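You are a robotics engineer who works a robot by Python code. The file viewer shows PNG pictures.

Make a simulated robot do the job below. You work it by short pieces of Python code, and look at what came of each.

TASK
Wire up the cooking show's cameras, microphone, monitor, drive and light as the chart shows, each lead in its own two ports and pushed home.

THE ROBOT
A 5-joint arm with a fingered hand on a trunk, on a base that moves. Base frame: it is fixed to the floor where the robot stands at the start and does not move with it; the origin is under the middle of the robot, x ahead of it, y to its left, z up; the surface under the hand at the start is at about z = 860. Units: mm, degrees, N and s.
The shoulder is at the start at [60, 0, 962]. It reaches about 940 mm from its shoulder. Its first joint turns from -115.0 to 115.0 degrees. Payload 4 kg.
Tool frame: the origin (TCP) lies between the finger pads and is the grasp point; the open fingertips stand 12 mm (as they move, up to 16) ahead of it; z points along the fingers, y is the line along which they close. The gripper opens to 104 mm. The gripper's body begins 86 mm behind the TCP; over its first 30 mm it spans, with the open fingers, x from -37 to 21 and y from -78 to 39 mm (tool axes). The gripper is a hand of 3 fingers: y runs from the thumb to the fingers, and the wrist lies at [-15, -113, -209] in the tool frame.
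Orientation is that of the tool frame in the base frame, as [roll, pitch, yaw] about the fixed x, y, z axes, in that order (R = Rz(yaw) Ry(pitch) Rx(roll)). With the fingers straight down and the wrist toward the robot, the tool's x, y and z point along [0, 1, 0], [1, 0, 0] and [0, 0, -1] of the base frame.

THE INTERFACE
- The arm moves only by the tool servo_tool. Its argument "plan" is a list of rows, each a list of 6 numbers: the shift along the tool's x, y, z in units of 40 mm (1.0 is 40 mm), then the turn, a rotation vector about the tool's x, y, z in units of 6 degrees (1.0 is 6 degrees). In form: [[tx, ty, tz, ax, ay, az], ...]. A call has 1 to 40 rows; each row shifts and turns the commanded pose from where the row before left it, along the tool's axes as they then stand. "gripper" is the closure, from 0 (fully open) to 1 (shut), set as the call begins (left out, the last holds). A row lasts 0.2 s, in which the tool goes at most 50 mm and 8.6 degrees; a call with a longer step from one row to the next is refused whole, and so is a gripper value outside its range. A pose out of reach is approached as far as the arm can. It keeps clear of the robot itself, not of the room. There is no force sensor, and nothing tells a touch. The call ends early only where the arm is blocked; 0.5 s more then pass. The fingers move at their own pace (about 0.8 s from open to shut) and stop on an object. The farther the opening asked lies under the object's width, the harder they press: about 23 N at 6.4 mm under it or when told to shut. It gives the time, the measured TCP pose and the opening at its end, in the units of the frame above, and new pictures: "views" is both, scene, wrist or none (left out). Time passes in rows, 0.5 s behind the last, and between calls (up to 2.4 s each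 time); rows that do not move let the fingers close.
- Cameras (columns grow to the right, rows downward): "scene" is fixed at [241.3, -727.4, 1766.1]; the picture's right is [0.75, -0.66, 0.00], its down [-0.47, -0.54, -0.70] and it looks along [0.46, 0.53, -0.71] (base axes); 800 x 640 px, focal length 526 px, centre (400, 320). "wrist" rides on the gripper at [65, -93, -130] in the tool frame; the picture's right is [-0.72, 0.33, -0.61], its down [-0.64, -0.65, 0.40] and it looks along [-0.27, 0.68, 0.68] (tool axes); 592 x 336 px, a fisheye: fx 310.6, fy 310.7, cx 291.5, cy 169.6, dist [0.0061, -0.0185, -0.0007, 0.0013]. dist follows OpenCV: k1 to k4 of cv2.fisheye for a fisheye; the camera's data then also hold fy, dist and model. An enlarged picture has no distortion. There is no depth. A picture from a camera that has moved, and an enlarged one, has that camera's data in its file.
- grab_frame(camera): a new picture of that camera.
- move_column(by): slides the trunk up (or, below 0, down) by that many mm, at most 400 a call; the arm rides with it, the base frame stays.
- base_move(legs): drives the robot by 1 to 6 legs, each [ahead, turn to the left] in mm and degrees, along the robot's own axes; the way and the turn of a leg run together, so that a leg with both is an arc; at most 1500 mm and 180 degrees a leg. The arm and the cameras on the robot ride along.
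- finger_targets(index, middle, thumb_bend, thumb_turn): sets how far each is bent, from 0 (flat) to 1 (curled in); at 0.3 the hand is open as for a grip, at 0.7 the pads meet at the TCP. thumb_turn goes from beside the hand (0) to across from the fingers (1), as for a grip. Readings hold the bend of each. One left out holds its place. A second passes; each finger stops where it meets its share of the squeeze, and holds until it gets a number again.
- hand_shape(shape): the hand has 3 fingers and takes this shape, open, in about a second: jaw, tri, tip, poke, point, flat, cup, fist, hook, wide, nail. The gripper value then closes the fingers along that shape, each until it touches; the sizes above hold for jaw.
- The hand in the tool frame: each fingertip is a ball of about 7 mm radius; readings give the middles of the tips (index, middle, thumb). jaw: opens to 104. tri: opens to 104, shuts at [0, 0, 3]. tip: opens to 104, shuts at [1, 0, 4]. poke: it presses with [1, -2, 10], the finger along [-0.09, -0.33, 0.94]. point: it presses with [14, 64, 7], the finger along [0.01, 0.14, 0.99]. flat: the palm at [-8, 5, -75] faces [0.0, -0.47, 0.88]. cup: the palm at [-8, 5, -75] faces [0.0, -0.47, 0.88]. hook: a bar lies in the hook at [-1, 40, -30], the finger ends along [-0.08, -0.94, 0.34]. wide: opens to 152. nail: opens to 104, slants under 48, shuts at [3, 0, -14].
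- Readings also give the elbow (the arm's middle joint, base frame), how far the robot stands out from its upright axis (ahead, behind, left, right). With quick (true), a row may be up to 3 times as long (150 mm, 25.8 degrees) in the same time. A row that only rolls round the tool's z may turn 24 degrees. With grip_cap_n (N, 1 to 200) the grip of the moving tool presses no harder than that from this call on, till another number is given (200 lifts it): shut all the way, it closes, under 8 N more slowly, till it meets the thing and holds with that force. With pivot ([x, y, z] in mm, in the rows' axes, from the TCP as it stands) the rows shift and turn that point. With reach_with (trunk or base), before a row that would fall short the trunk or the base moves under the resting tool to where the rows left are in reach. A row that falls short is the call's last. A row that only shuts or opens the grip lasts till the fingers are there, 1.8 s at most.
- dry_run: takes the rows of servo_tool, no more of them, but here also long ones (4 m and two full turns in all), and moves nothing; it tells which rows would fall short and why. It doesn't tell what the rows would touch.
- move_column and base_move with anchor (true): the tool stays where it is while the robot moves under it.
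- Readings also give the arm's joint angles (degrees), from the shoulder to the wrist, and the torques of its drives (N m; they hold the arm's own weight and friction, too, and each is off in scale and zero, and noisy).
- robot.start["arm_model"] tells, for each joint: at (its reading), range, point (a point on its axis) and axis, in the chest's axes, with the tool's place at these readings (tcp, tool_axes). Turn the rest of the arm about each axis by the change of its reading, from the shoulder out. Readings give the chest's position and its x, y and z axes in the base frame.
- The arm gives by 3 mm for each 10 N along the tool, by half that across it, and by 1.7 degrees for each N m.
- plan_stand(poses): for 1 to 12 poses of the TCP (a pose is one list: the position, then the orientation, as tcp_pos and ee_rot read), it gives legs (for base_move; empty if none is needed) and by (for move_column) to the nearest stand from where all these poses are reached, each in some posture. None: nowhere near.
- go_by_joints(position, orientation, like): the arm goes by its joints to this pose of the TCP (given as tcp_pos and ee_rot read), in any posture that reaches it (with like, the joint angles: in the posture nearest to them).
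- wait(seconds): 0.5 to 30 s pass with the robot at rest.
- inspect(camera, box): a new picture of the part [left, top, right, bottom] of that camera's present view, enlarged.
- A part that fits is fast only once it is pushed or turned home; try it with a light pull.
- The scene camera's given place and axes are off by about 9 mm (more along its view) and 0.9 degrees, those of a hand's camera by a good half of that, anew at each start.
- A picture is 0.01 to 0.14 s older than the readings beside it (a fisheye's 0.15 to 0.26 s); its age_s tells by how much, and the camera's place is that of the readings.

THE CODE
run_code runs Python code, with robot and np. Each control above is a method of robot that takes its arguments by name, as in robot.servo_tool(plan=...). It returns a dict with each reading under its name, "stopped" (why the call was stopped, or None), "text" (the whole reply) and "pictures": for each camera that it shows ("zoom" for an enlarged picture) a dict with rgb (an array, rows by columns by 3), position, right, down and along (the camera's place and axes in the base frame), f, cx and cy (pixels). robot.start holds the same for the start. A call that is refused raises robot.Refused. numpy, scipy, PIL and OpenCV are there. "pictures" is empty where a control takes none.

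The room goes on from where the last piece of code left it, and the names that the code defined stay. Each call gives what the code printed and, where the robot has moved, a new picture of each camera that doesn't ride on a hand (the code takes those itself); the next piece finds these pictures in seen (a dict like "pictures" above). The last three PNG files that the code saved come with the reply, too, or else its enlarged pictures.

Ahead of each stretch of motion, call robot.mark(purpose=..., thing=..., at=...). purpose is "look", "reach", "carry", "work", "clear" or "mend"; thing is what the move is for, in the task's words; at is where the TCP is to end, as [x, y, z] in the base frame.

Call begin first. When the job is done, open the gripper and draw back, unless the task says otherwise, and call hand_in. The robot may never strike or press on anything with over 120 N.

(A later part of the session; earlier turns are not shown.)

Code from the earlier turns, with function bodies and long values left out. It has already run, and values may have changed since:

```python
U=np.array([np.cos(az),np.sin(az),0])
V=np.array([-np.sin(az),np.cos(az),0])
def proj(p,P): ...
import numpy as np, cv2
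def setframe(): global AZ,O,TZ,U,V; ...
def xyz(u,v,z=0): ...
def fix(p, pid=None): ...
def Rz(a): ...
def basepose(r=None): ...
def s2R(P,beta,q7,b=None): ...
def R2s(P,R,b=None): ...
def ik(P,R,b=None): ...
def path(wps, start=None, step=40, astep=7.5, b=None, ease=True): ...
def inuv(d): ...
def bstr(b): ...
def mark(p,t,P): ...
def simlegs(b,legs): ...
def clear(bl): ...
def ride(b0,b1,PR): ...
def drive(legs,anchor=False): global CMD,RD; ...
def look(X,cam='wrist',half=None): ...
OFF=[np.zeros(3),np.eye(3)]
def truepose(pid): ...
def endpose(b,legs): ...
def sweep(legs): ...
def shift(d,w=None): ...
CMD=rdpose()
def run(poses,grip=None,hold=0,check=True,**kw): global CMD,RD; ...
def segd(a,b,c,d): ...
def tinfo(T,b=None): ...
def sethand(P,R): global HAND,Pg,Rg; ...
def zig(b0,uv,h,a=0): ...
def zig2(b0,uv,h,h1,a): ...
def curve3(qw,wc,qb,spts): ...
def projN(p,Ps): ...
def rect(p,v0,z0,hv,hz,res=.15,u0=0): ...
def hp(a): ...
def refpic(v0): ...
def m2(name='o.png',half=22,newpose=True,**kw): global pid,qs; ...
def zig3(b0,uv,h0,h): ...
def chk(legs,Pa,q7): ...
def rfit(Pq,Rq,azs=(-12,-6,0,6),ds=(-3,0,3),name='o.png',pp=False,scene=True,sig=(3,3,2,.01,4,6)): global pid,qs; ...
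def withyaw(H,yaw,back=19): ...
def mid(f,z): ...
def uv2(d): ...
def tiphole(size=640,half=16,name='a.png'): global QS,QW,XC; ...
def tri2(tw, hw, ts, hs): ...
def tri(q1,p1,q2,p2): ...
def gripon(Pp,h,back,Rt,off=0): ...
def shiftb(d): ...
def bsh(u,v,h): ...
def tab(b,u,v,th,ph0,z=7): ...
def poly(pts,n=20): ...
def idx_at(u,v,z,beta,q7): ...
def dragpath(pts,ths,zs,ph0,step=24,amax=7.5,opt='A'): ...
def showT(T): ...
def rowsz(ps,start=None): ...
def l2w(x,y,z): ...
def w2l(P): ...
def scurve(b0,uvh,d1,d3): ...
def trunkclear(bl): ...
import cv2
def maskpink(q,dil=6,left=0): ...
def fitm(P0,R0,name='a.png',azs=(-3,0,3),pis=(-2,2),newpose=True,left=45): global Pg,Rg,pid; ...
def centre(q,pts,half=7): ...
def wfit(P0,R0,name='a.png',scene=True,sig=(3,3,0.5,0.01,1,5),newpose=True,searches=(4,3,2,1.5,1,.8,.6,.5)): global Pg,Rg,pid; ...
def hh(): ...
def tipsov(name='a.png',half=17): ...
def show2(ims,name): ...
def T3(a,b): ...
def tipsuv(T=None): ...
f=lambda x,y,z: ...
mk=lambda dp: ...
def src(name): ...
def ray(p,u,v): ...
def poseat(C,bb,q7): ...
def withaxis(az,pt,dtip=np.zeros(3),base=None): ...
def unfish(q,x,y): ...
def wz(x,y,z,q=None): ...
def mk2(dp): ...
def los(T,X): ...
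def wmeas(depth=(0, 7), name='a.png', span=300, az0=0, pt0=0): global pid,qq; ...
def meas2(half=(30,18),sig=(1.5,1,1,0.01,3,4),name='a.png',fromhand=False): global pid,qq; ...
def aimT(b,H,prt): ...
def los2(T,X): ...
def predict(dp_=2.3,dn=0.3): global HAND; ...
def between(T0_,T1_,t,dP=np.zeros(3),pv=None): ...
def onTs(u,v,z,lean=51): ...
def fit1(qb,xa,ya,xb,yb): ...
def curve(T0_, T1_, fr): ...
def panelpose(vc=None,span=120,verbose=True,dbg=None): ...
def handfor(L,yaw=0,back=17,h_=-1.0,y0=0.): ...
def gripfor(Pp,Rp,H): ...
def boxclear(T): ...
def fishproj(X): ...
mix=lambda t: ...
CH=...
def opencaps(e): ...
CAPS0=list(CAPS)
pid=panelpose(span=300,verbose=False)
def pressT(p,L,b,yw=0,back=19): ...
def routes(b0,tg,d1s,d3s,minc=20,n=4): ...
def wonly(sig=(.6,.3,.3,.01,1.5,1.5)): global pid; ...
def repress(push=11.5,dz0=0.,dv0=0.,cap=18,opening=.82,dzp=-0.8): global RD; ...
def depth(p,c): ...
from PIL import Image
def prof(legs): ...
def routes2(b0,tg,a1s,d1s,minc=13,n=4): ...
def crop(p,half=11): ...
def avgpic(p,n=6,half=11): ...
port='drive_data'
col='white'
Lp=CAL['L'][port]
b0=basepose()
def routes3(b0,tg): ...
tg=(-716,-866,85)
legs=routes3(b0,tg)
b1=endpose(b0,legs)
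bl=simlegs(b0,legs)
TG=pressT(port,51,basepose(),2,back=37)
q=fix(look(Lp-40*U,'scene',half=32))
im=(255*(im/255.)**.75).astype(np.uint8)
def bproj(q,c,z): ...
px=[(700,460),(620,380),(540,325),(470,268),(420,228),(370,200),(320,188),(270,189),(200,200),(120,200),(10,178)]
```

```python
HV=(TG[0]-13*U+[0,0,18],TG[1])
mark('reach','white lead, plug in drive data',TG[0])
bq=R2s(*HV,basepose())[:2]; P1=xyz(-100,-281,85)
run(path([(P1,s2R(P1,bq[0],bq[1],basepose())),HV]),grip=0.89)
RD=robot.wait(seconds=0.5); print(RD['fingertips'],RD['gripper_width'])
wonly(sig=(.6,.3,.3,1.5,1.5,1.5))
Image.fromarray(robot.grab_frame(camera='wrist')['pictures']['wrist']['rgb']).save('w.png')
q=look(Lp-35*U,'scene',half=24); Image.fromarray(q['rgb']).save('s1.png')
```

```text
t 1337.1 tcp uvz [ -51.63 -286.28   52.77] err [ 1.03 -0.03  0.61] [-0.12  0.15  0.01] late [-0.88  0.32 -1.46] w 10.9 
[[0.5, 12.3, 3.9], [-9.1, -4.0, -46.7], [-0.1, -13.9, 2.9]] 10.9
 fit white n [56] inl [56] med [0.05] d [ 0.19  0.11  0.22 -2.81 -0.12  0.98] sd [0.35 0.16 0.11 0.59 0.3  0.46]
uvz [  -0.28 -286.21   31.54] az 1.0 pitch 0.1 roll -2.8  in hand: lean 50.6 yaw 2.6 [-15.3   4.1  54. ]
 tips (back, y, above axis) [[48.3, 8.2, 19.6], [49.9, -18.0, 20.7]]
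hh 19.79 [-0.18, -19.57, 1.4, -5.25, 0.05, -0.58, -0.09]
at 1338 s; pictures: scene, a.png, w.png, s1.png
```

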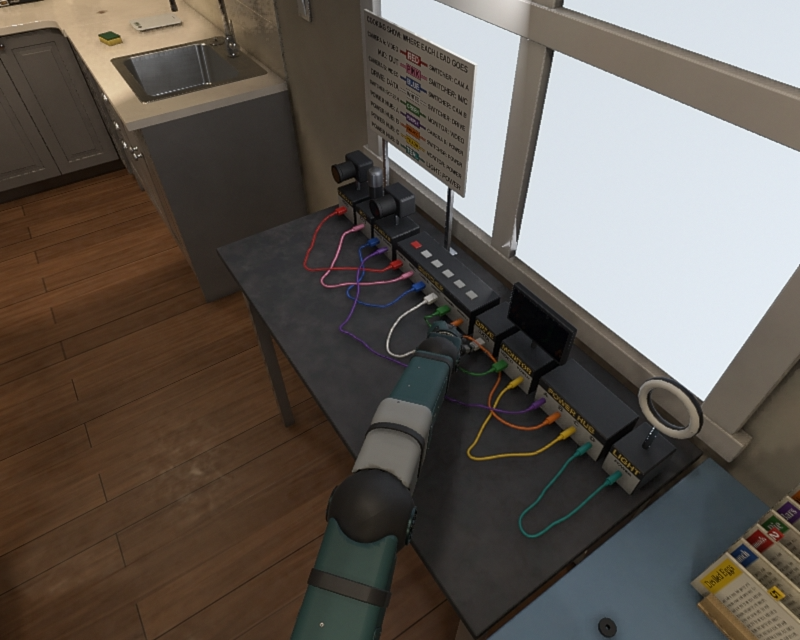

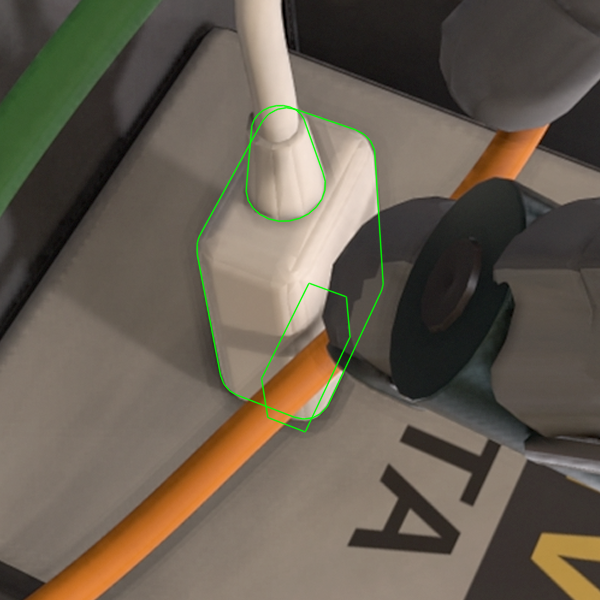

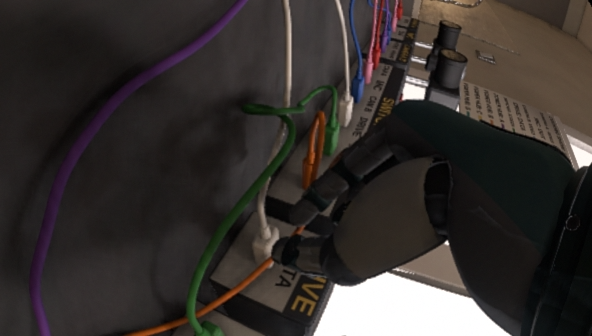

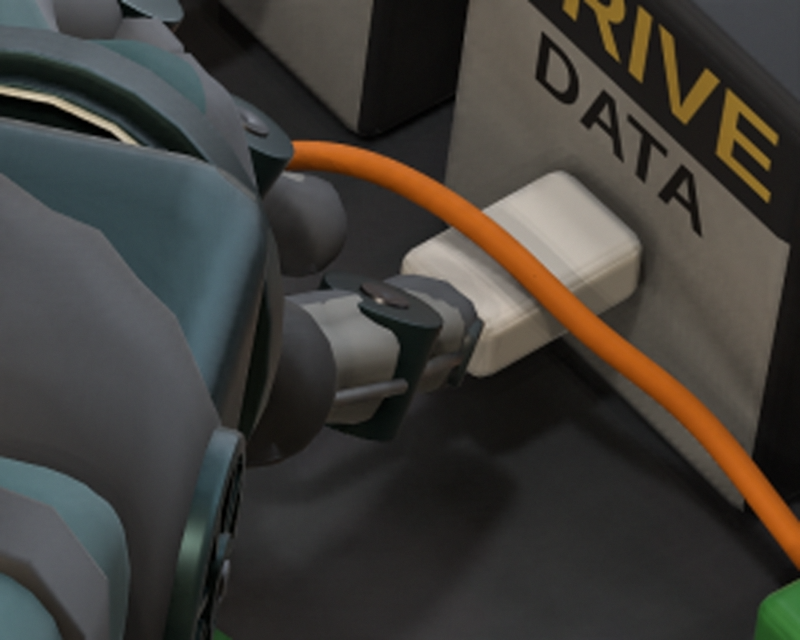

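```python
Pt,Rt=truepose(pid); ft=np.array(RD['fingertips'])[[0,2]]; print([inuv(Pt+Rt@f-Lp).round(1) for f in ft])
ps=[shift(uv2(np.array(d))) for d in ([2,2.6,-5],[4.5,3.2,-12],[6,3.2,-18],[6.5,3.2,-20.2])]
run(ps)
RD=robot.wait(seconds=0.5)
wonly(sig=(.6,.3,.3,1.5,1.5,1.5))
Pt,Rt=truepose(pid); ft=np.array(RD['fingertips'])[[0,2]]; print([inuv(Pt+Rt@f-Lp).round(1) for f in ft])
q=look(Lp-25*U,'scene',half=20); Image.fromarray(q['rgb']).save('s1.png')
```

```text
[array([-48.9,  11.6,  18.8]), array([-50. , -14.4,  22.2])]
t 1338.7 tcp uvz [ -44.44 -283.25   33.05] err [ 1.74 -0.27  1.11] [-0.17 -0.02  0.05] late [ 0.6   0.37 -0.19] w 10.9 
 fit white n [13] inl [10] med [0.15] d [-0.13 -0.11 -0.3   0.65 -1.18  0.62] sd [0.39 0.19 0.13 1.36 0.62 0.63]
uvz [  -0.6  -286.54   31.3 ] az 0.6 pitch 1.2 roll 0.6  in hand: lean 49.6 yaw 2.2 [-25.7  -1.4  35.9]
 tips (back, y, above axis) [[40.8, 13.7, 0.8], [42.2, -12.5, 1.9]]
hh 0.94 [-0.29, -19.65, 1.3, -5.36, 0.06, -0.57, -0.09]
[array([-41.6,  15. ,  -1.4]), array([-42.8, -11. ,   2. ])]
at 1339 s; pictures: scene, a.png, s1.png
```

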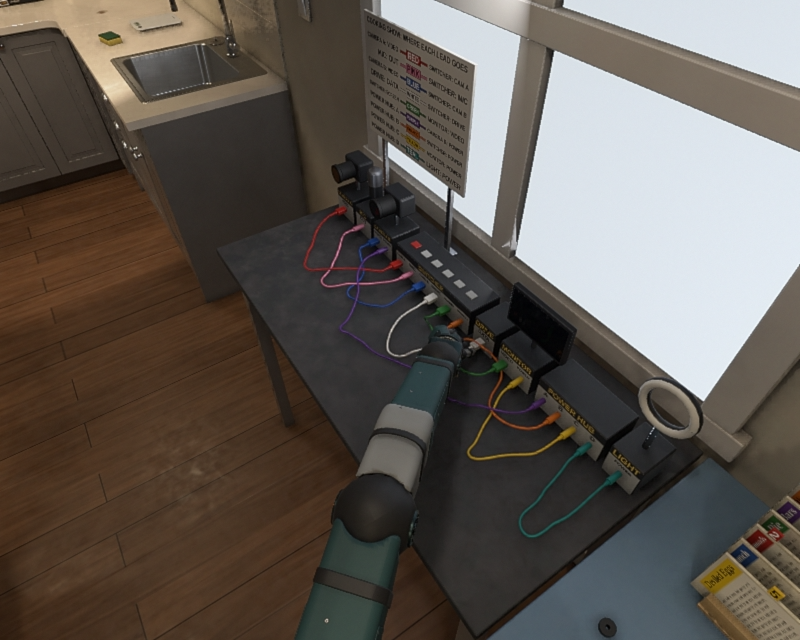

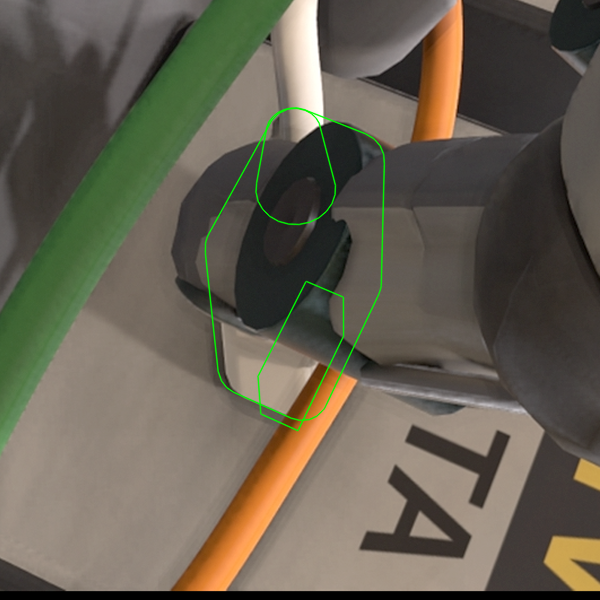

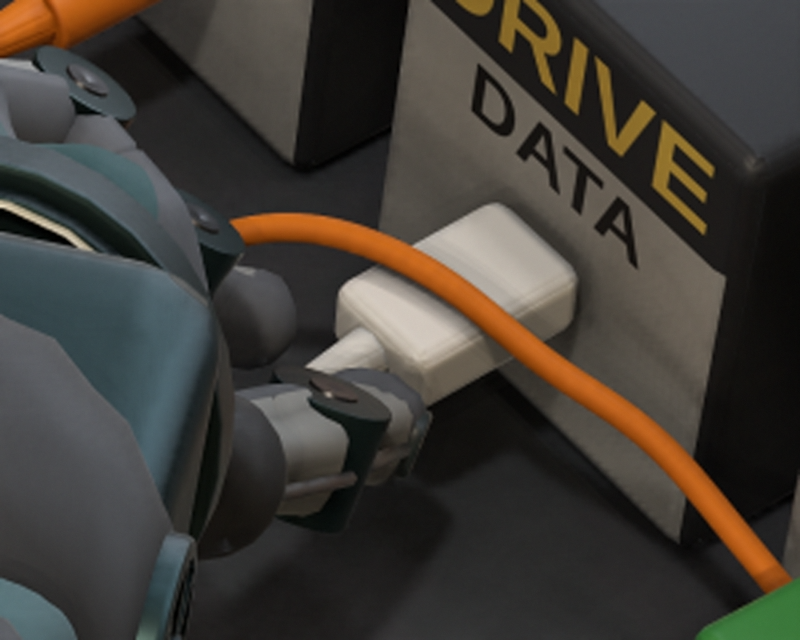

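```python
print(src('pinchoff')); print(src('truepose'))
q=fix(look(Lp-35*U,'scene',half=12)); im=(255*(q['rgb']/255.)**.7).astype(np.uint8); s=q['f']/((Lp-40*U-q['position'])@q['along'])
for f in ft:
    c=proj(q,Pt+Rt@f); cv2.circle(im,(int(c[0]*16),int(c[1]*16)),int(7*s*16),(0,255,255),1,cv2.LINE_AA,4)
Image.fromarray(im).save('s1.png')
qw=fix(look(Lp-38*U,half=45),pid); im=(255*(qw['rgb']/255.)**.7).astype(np.uint8)
for f in ft:
    X=Pt+Rt@f; s=qw['f']/((X-qw['position'])@qw['along']); c=proj(qw,X); cv2.circle(im,(int(c[0]*16),int(c[1]*16)),int(7*s*16),(0,255,255),1,cv2.LINE_AA,4)
Image.fromarray(im).save('w.png')
```

```text
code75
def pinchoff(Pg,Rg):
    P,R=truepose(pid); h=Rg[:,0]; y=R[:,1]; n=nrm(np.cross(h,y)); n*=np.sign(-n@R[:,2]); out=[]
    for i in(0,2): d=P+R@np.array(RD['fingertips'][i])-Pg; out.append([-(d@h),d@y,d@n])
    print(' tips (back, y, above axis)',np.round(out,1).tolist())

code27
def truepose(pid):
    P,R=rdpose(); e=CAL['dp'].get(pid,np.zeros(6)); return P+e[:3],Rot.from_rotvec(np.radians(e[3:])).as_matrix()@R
at 1339 s; pictures: s1.png, w.png
```

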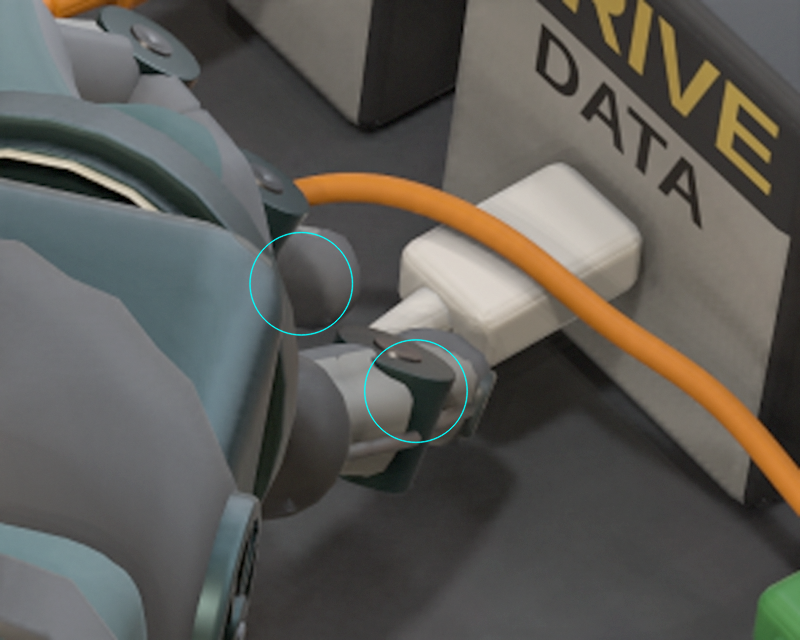

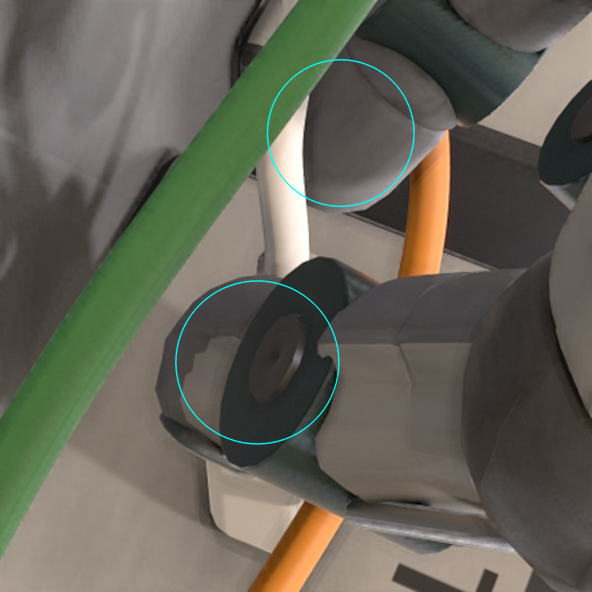

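```python
sethand(Lp-0.4*U,Rz(AZ))
c0=shift(uv2(np.array([3.0,-2.4,0])))
ps=[c0]*3+[shift(uv2(np.array([3+9.0*t,-2.4-0.9*t,-0.7*t]))) for t in (.25,.53,.8,1)]
mark('work','white lead, plug home in drive data',ps[-1][0])
run(ps,grip=1.0,grip_cap_n=9); print(' pressed',RD['joint torques'],RD['fingertips'][::2],RD['gripper_width'])
q=look(Lp-25*U,'scene',half=14); Image.fromarray(q['rgb']).save('s1.png')
_=depth(port,col)
```

```text
uvz [  -0.36 -286.58   31.3 ] az 0.0 pitch -0.0 roll 0.0  in hand: lean 50.9 yaw 1.7 [-25.9  -1.5  36.1]
 tips (back, y, above axis) [[41.2, 13.8, -0.1], [42.4, -12.4, 1.0]]
t 1340.9 tcp uvz [ -40.69 -283.49   32.34] err [-6.53  2.42  1.27] [-0.05  0.22  0.13] late [-0.15  0.46 -0.69] w 0.0 
 pressed [16.37, -21.69, 1.21, -7.91, 0.06, -2.3, -0.52] [[1.3, 7.5, 5.2], [1.7, -9.2, 3.2]] 0.0
drive_data -0.6 uvz [  -0.56 -286.61   31.27] az 0.5 pitch 0.4 roll -0.7
at 1341 s; pictures: scene, s1.png
```

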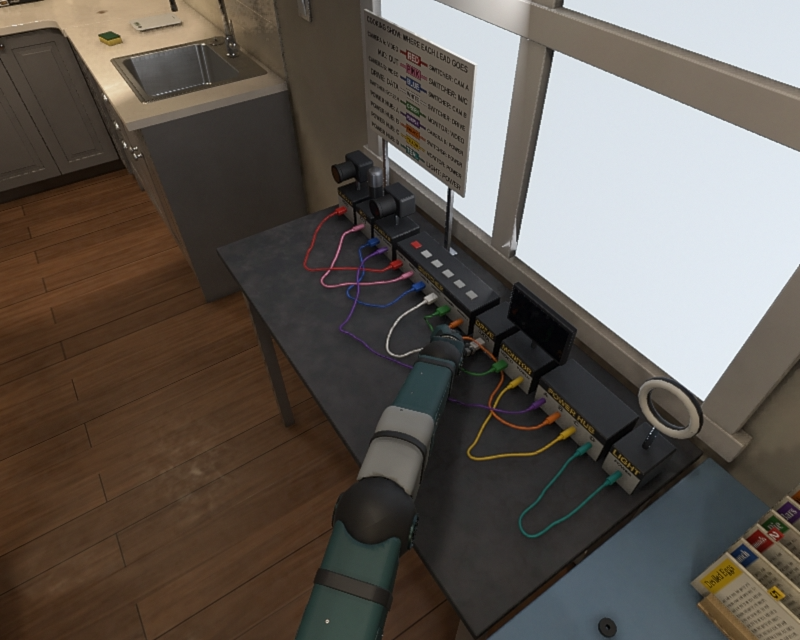

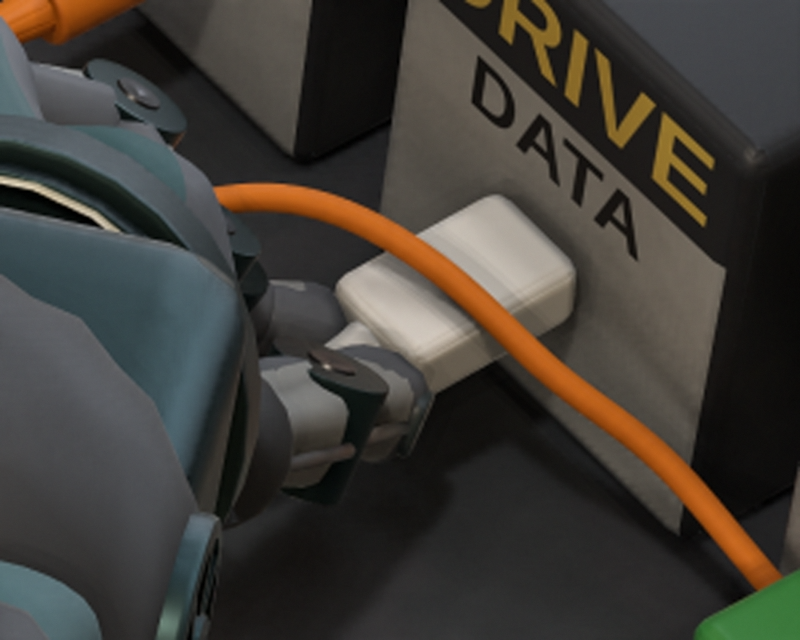

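```python
PE=xyz(-230,-300,190)
mark('clear','white lead, plug in drive data',PE)
run([shift(uv2(np.array([-7.0*t,1.2*t,0.7*t]))) for t in (.55,1)]+[shift(uv2(np.array([-7.5,1.2,0.7])))],grip=0.86)
print(RD['joint torques'],RD['fingertips'][::2])
q=look(Lp-25*U,'scene',half=14); Image.fromarray(q['rgb']).save('s1.png')
```

```text
t 1342.0 tcp uvz [ -41.03 -283.51   31.1 ] err [ 0.64  1.4  -0.76] [ 0.04  0.1  -0.05] late [-2.71  1.73 -1.23] w 18.8 
[-1.3, -19.38, 1.33, -5.51, 0.06, -0.58, -0.06] [[0.4, 17.3, 4.5], [-0.1, -15.7, 3.1]]
at 1342 s; pictures: scene, s1.png
```

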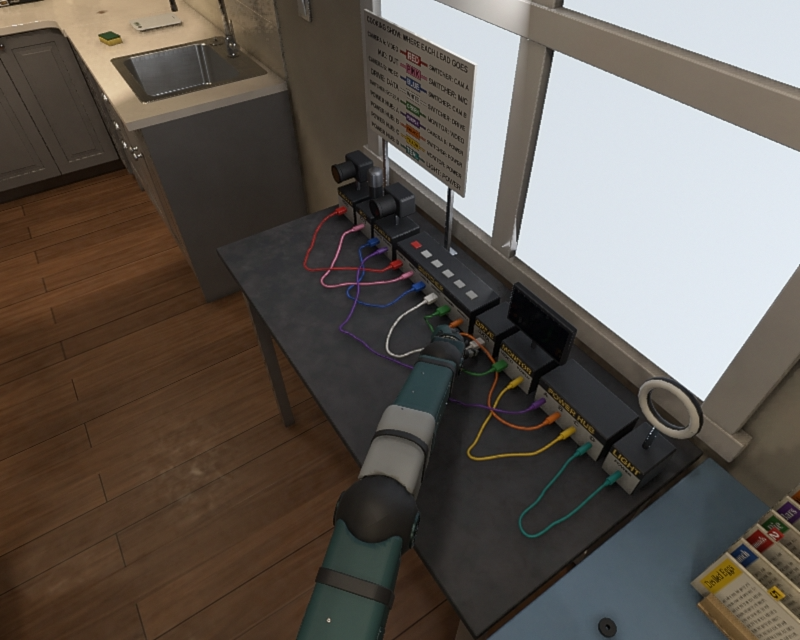

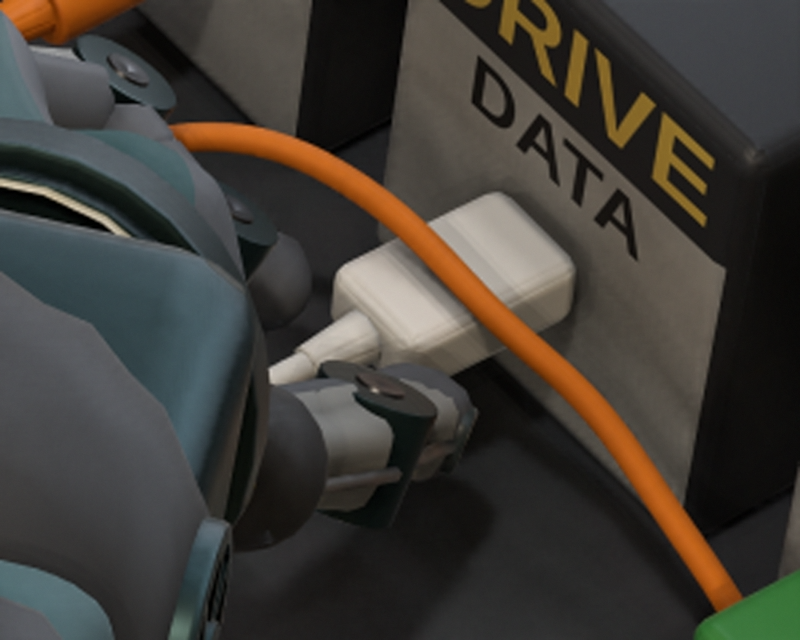

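```python
run([shift(uv2(np.array(d))) for d in ([-4,-1.5,3.5],[-11,-3,11],[-22,-4,24],[-33,-4,38])])
RD=robot.wait(seconds=0.5)
q=look(Lp-35*U,'scene',half=32); Image.fromarray(q['rgb']).save('s1.png')
Image.fromarray(robot.grab_frame(camera='wrist')['pictures']['wrist']['rgb']).save('w.png')
_=depth(port,col); _=depth('sw_power','orange'); _=depth('mon_video','green')
```

```text
t 1343.5 tcp uvz [ -74.62 -290.02   70.14] err [ 0.08 -0.44 -0.03] [-0.02 -0.07  0.05] late [-0.63  1.49 -0.39] w 15.6 
drive_data -0.41 uvz [  -0.37 -286.47   31.31] az -1.4 pitch -1.1 roll -1.9
sw_power 0.21 uvz [   0.18 -211.39   31.31] az 0.6 pitch -0.5 roll 0.0
mon_video -0.25 uvz [  -0.26 -361.6    31.17] az -1.0 pitch -1.2 roll -0.6
at 1344 s; pictures: scene, s1.png, w.png
```

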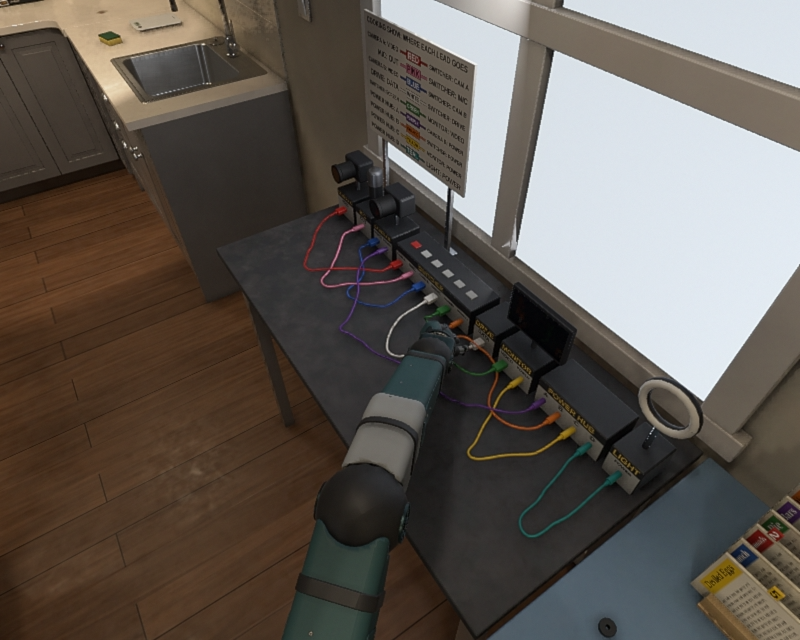

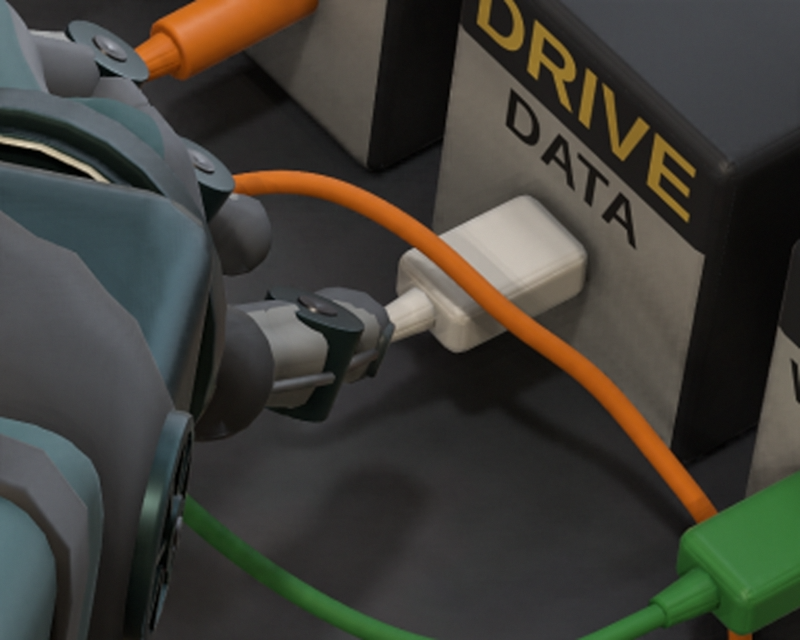

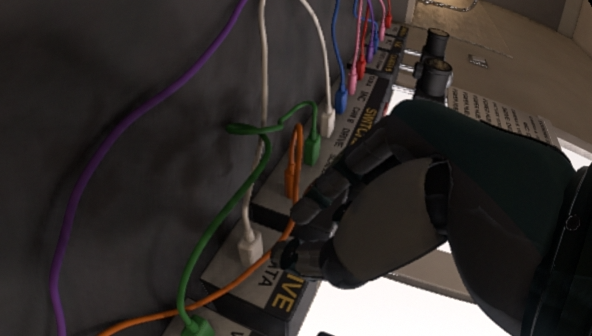

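```python
PE=xyz(-300,-330,220); bq=R2s(*CMD,basepose())[:2]
TE=(PE,s2R(PE,bq[0],bq[1],basepose())); print(tinfo(TE))
mark('clear','white lead, plug in drive data',PE)
P1=xyz(-130,-300,135)
run(path([(P1,s2R(P1,bq[0],bq[1],basepose())),TE]),grip=0.0)
RD=robot.wait(seconds=1.0); print(RD['gripper_width'])
ims=[]
for p,c in CH:
    try: ims.append(depth(p,c))
    except Exception as e: print(p,e)
for i,box in enumerate(([300,170,480,314],[390,270,570,414],[480,350,660,494])):
    Image.fromarray(robot.inspect(camera='scene',box=box)['pictures']['zoom']['rgb']).save('s%d.png'%i)
```

```text
tcp [-300. -330.  220.] D 477 ok True q [ 33.  16. 106.   1. -68.] beta 56 cam [-424. -443.  261.]
t 1346.2 tcp uvz [-298.41 -330.02  222.76] err [ 1.59 -0.02  2.76] [ 0.07  0.08 -0.31] late [-1.71 -0.46 -0.58] w 97.2 
97.2
camA_video -0.07 uvz [ -0.05 328.4   31.13] az 1.7 pitch 1.8 roll -2.7
sw_camA 0.21 uvz [ 0.22 38.79 31.35] az 0.7 pitch -0.1 roll -2.1
mic_out 0.06 uvz [  0.06 228.45  31.32] az -0.1 pitch 0.5 roll 0.0
sw_mic -0.06 uvz [ -0.11 -11.45  31.51] az -0.3 pitch 0.1 roll 0.0
camB_video 0.24 uvz [  0.24 150.75  31.44] az 0.5 pitch 0.3 roll -5.5
sw_camB -0.06 uvz [ -0.08 -61.31  31.28] az 0.5 pitch 1.0 roll -3.6
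drive_data -0.41 uvz [  -0.38 -286.47   31.31] az -1.4 pitch -1.1 roll -1.9
sw_drive -0.2 uvz [  -0.18 -111.45   31.07] az 3.2 pitch 0.9 roll -3.7
sw_screen 0.18 uvz [   0.21 -161.4    31.19] az -0.6 pitch -0.6 roll -3.8
mon_video -0.25 uvz [  -0.26 -361.59   31.19] az -1.0 pitch -1.2 roll -0.7
hubA 0.24 uvz [   0.22 -476.8    31.02] az 0.3 pitch -2.6 roll 0.0
camB_power 0.21 uvz [  0.2  106.78  31.2 ] az 1.0 pitch -0.9 roll 0.0
hubB 0.15 uvz [   0.12 -516.9    31.19] az 0.5 pitch -1.3 roll 0.0
sw_power 0.21 uvz [   0.18 -211.38   31.31] az 0.6 pitch -0.4 roll 0.0
hubC -0.27 uvz [  -0.3  -557.01   31.45] az -1.1 pitch 0.7 roll 0.0
mon_power -0.2 uvz [  -0.15 -411.87   31.26] az 2.1 pitch 1.0 roll -0.0
hubD -0.16 uvz [  -0.15 -597.17   31.21] az 1.8 pitch -0.3 roll 0.0
light -0.14 uvz [  -0.13 -667.43   31.  ] az 0.8 pitch -2.3 roll 0.0
at 1357 s; pictures: scene, s0.png, s1.png, s2.png
```

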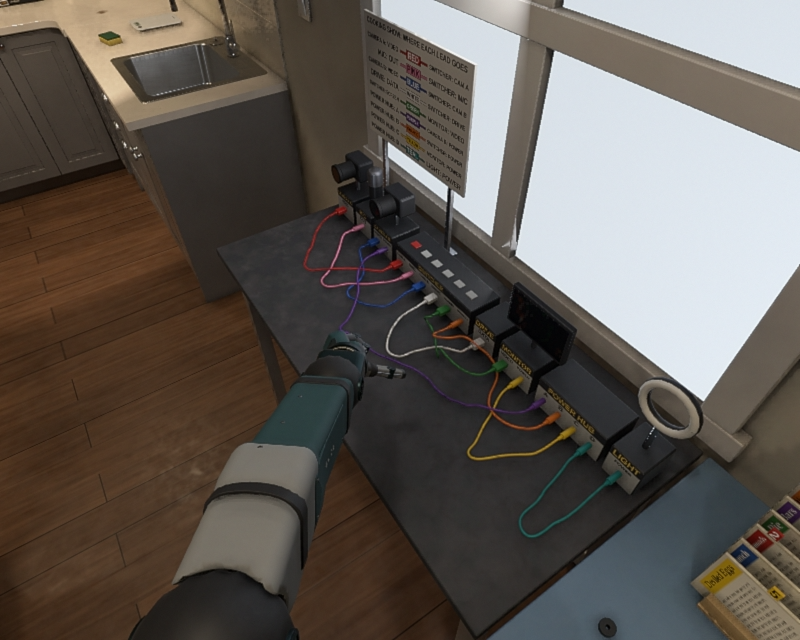

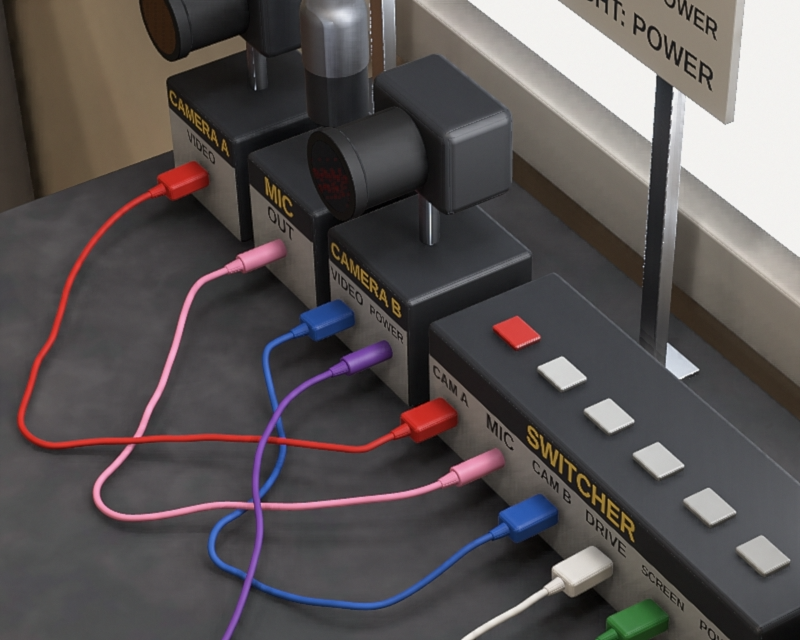

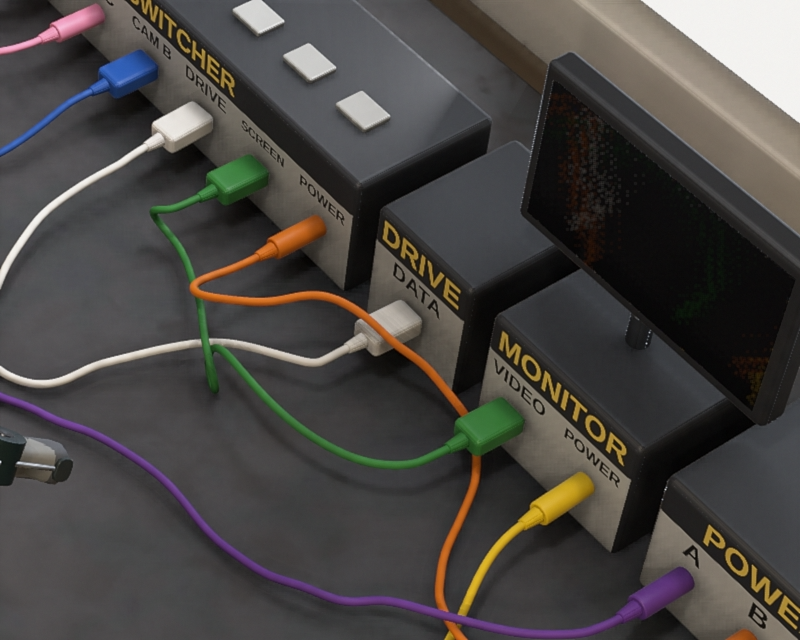

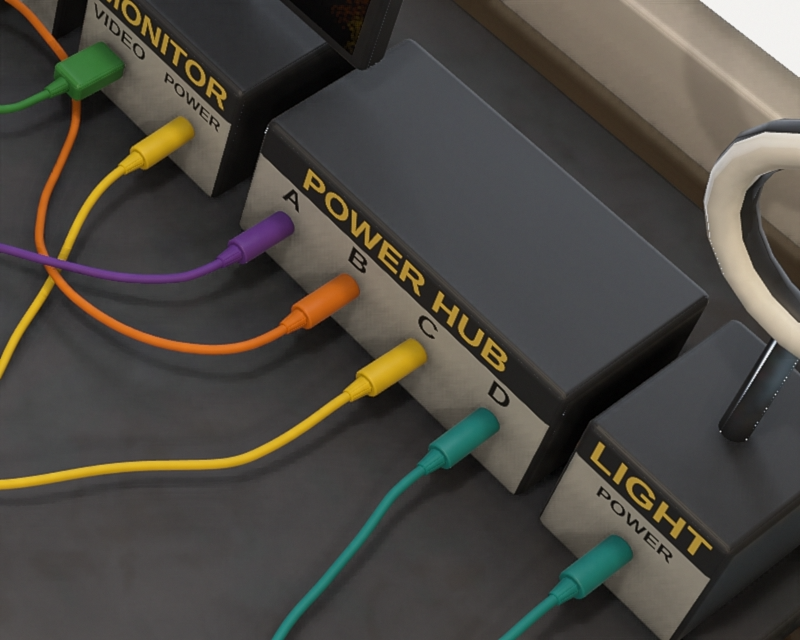

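Request:
hand_in()

```text
Handed in.
```

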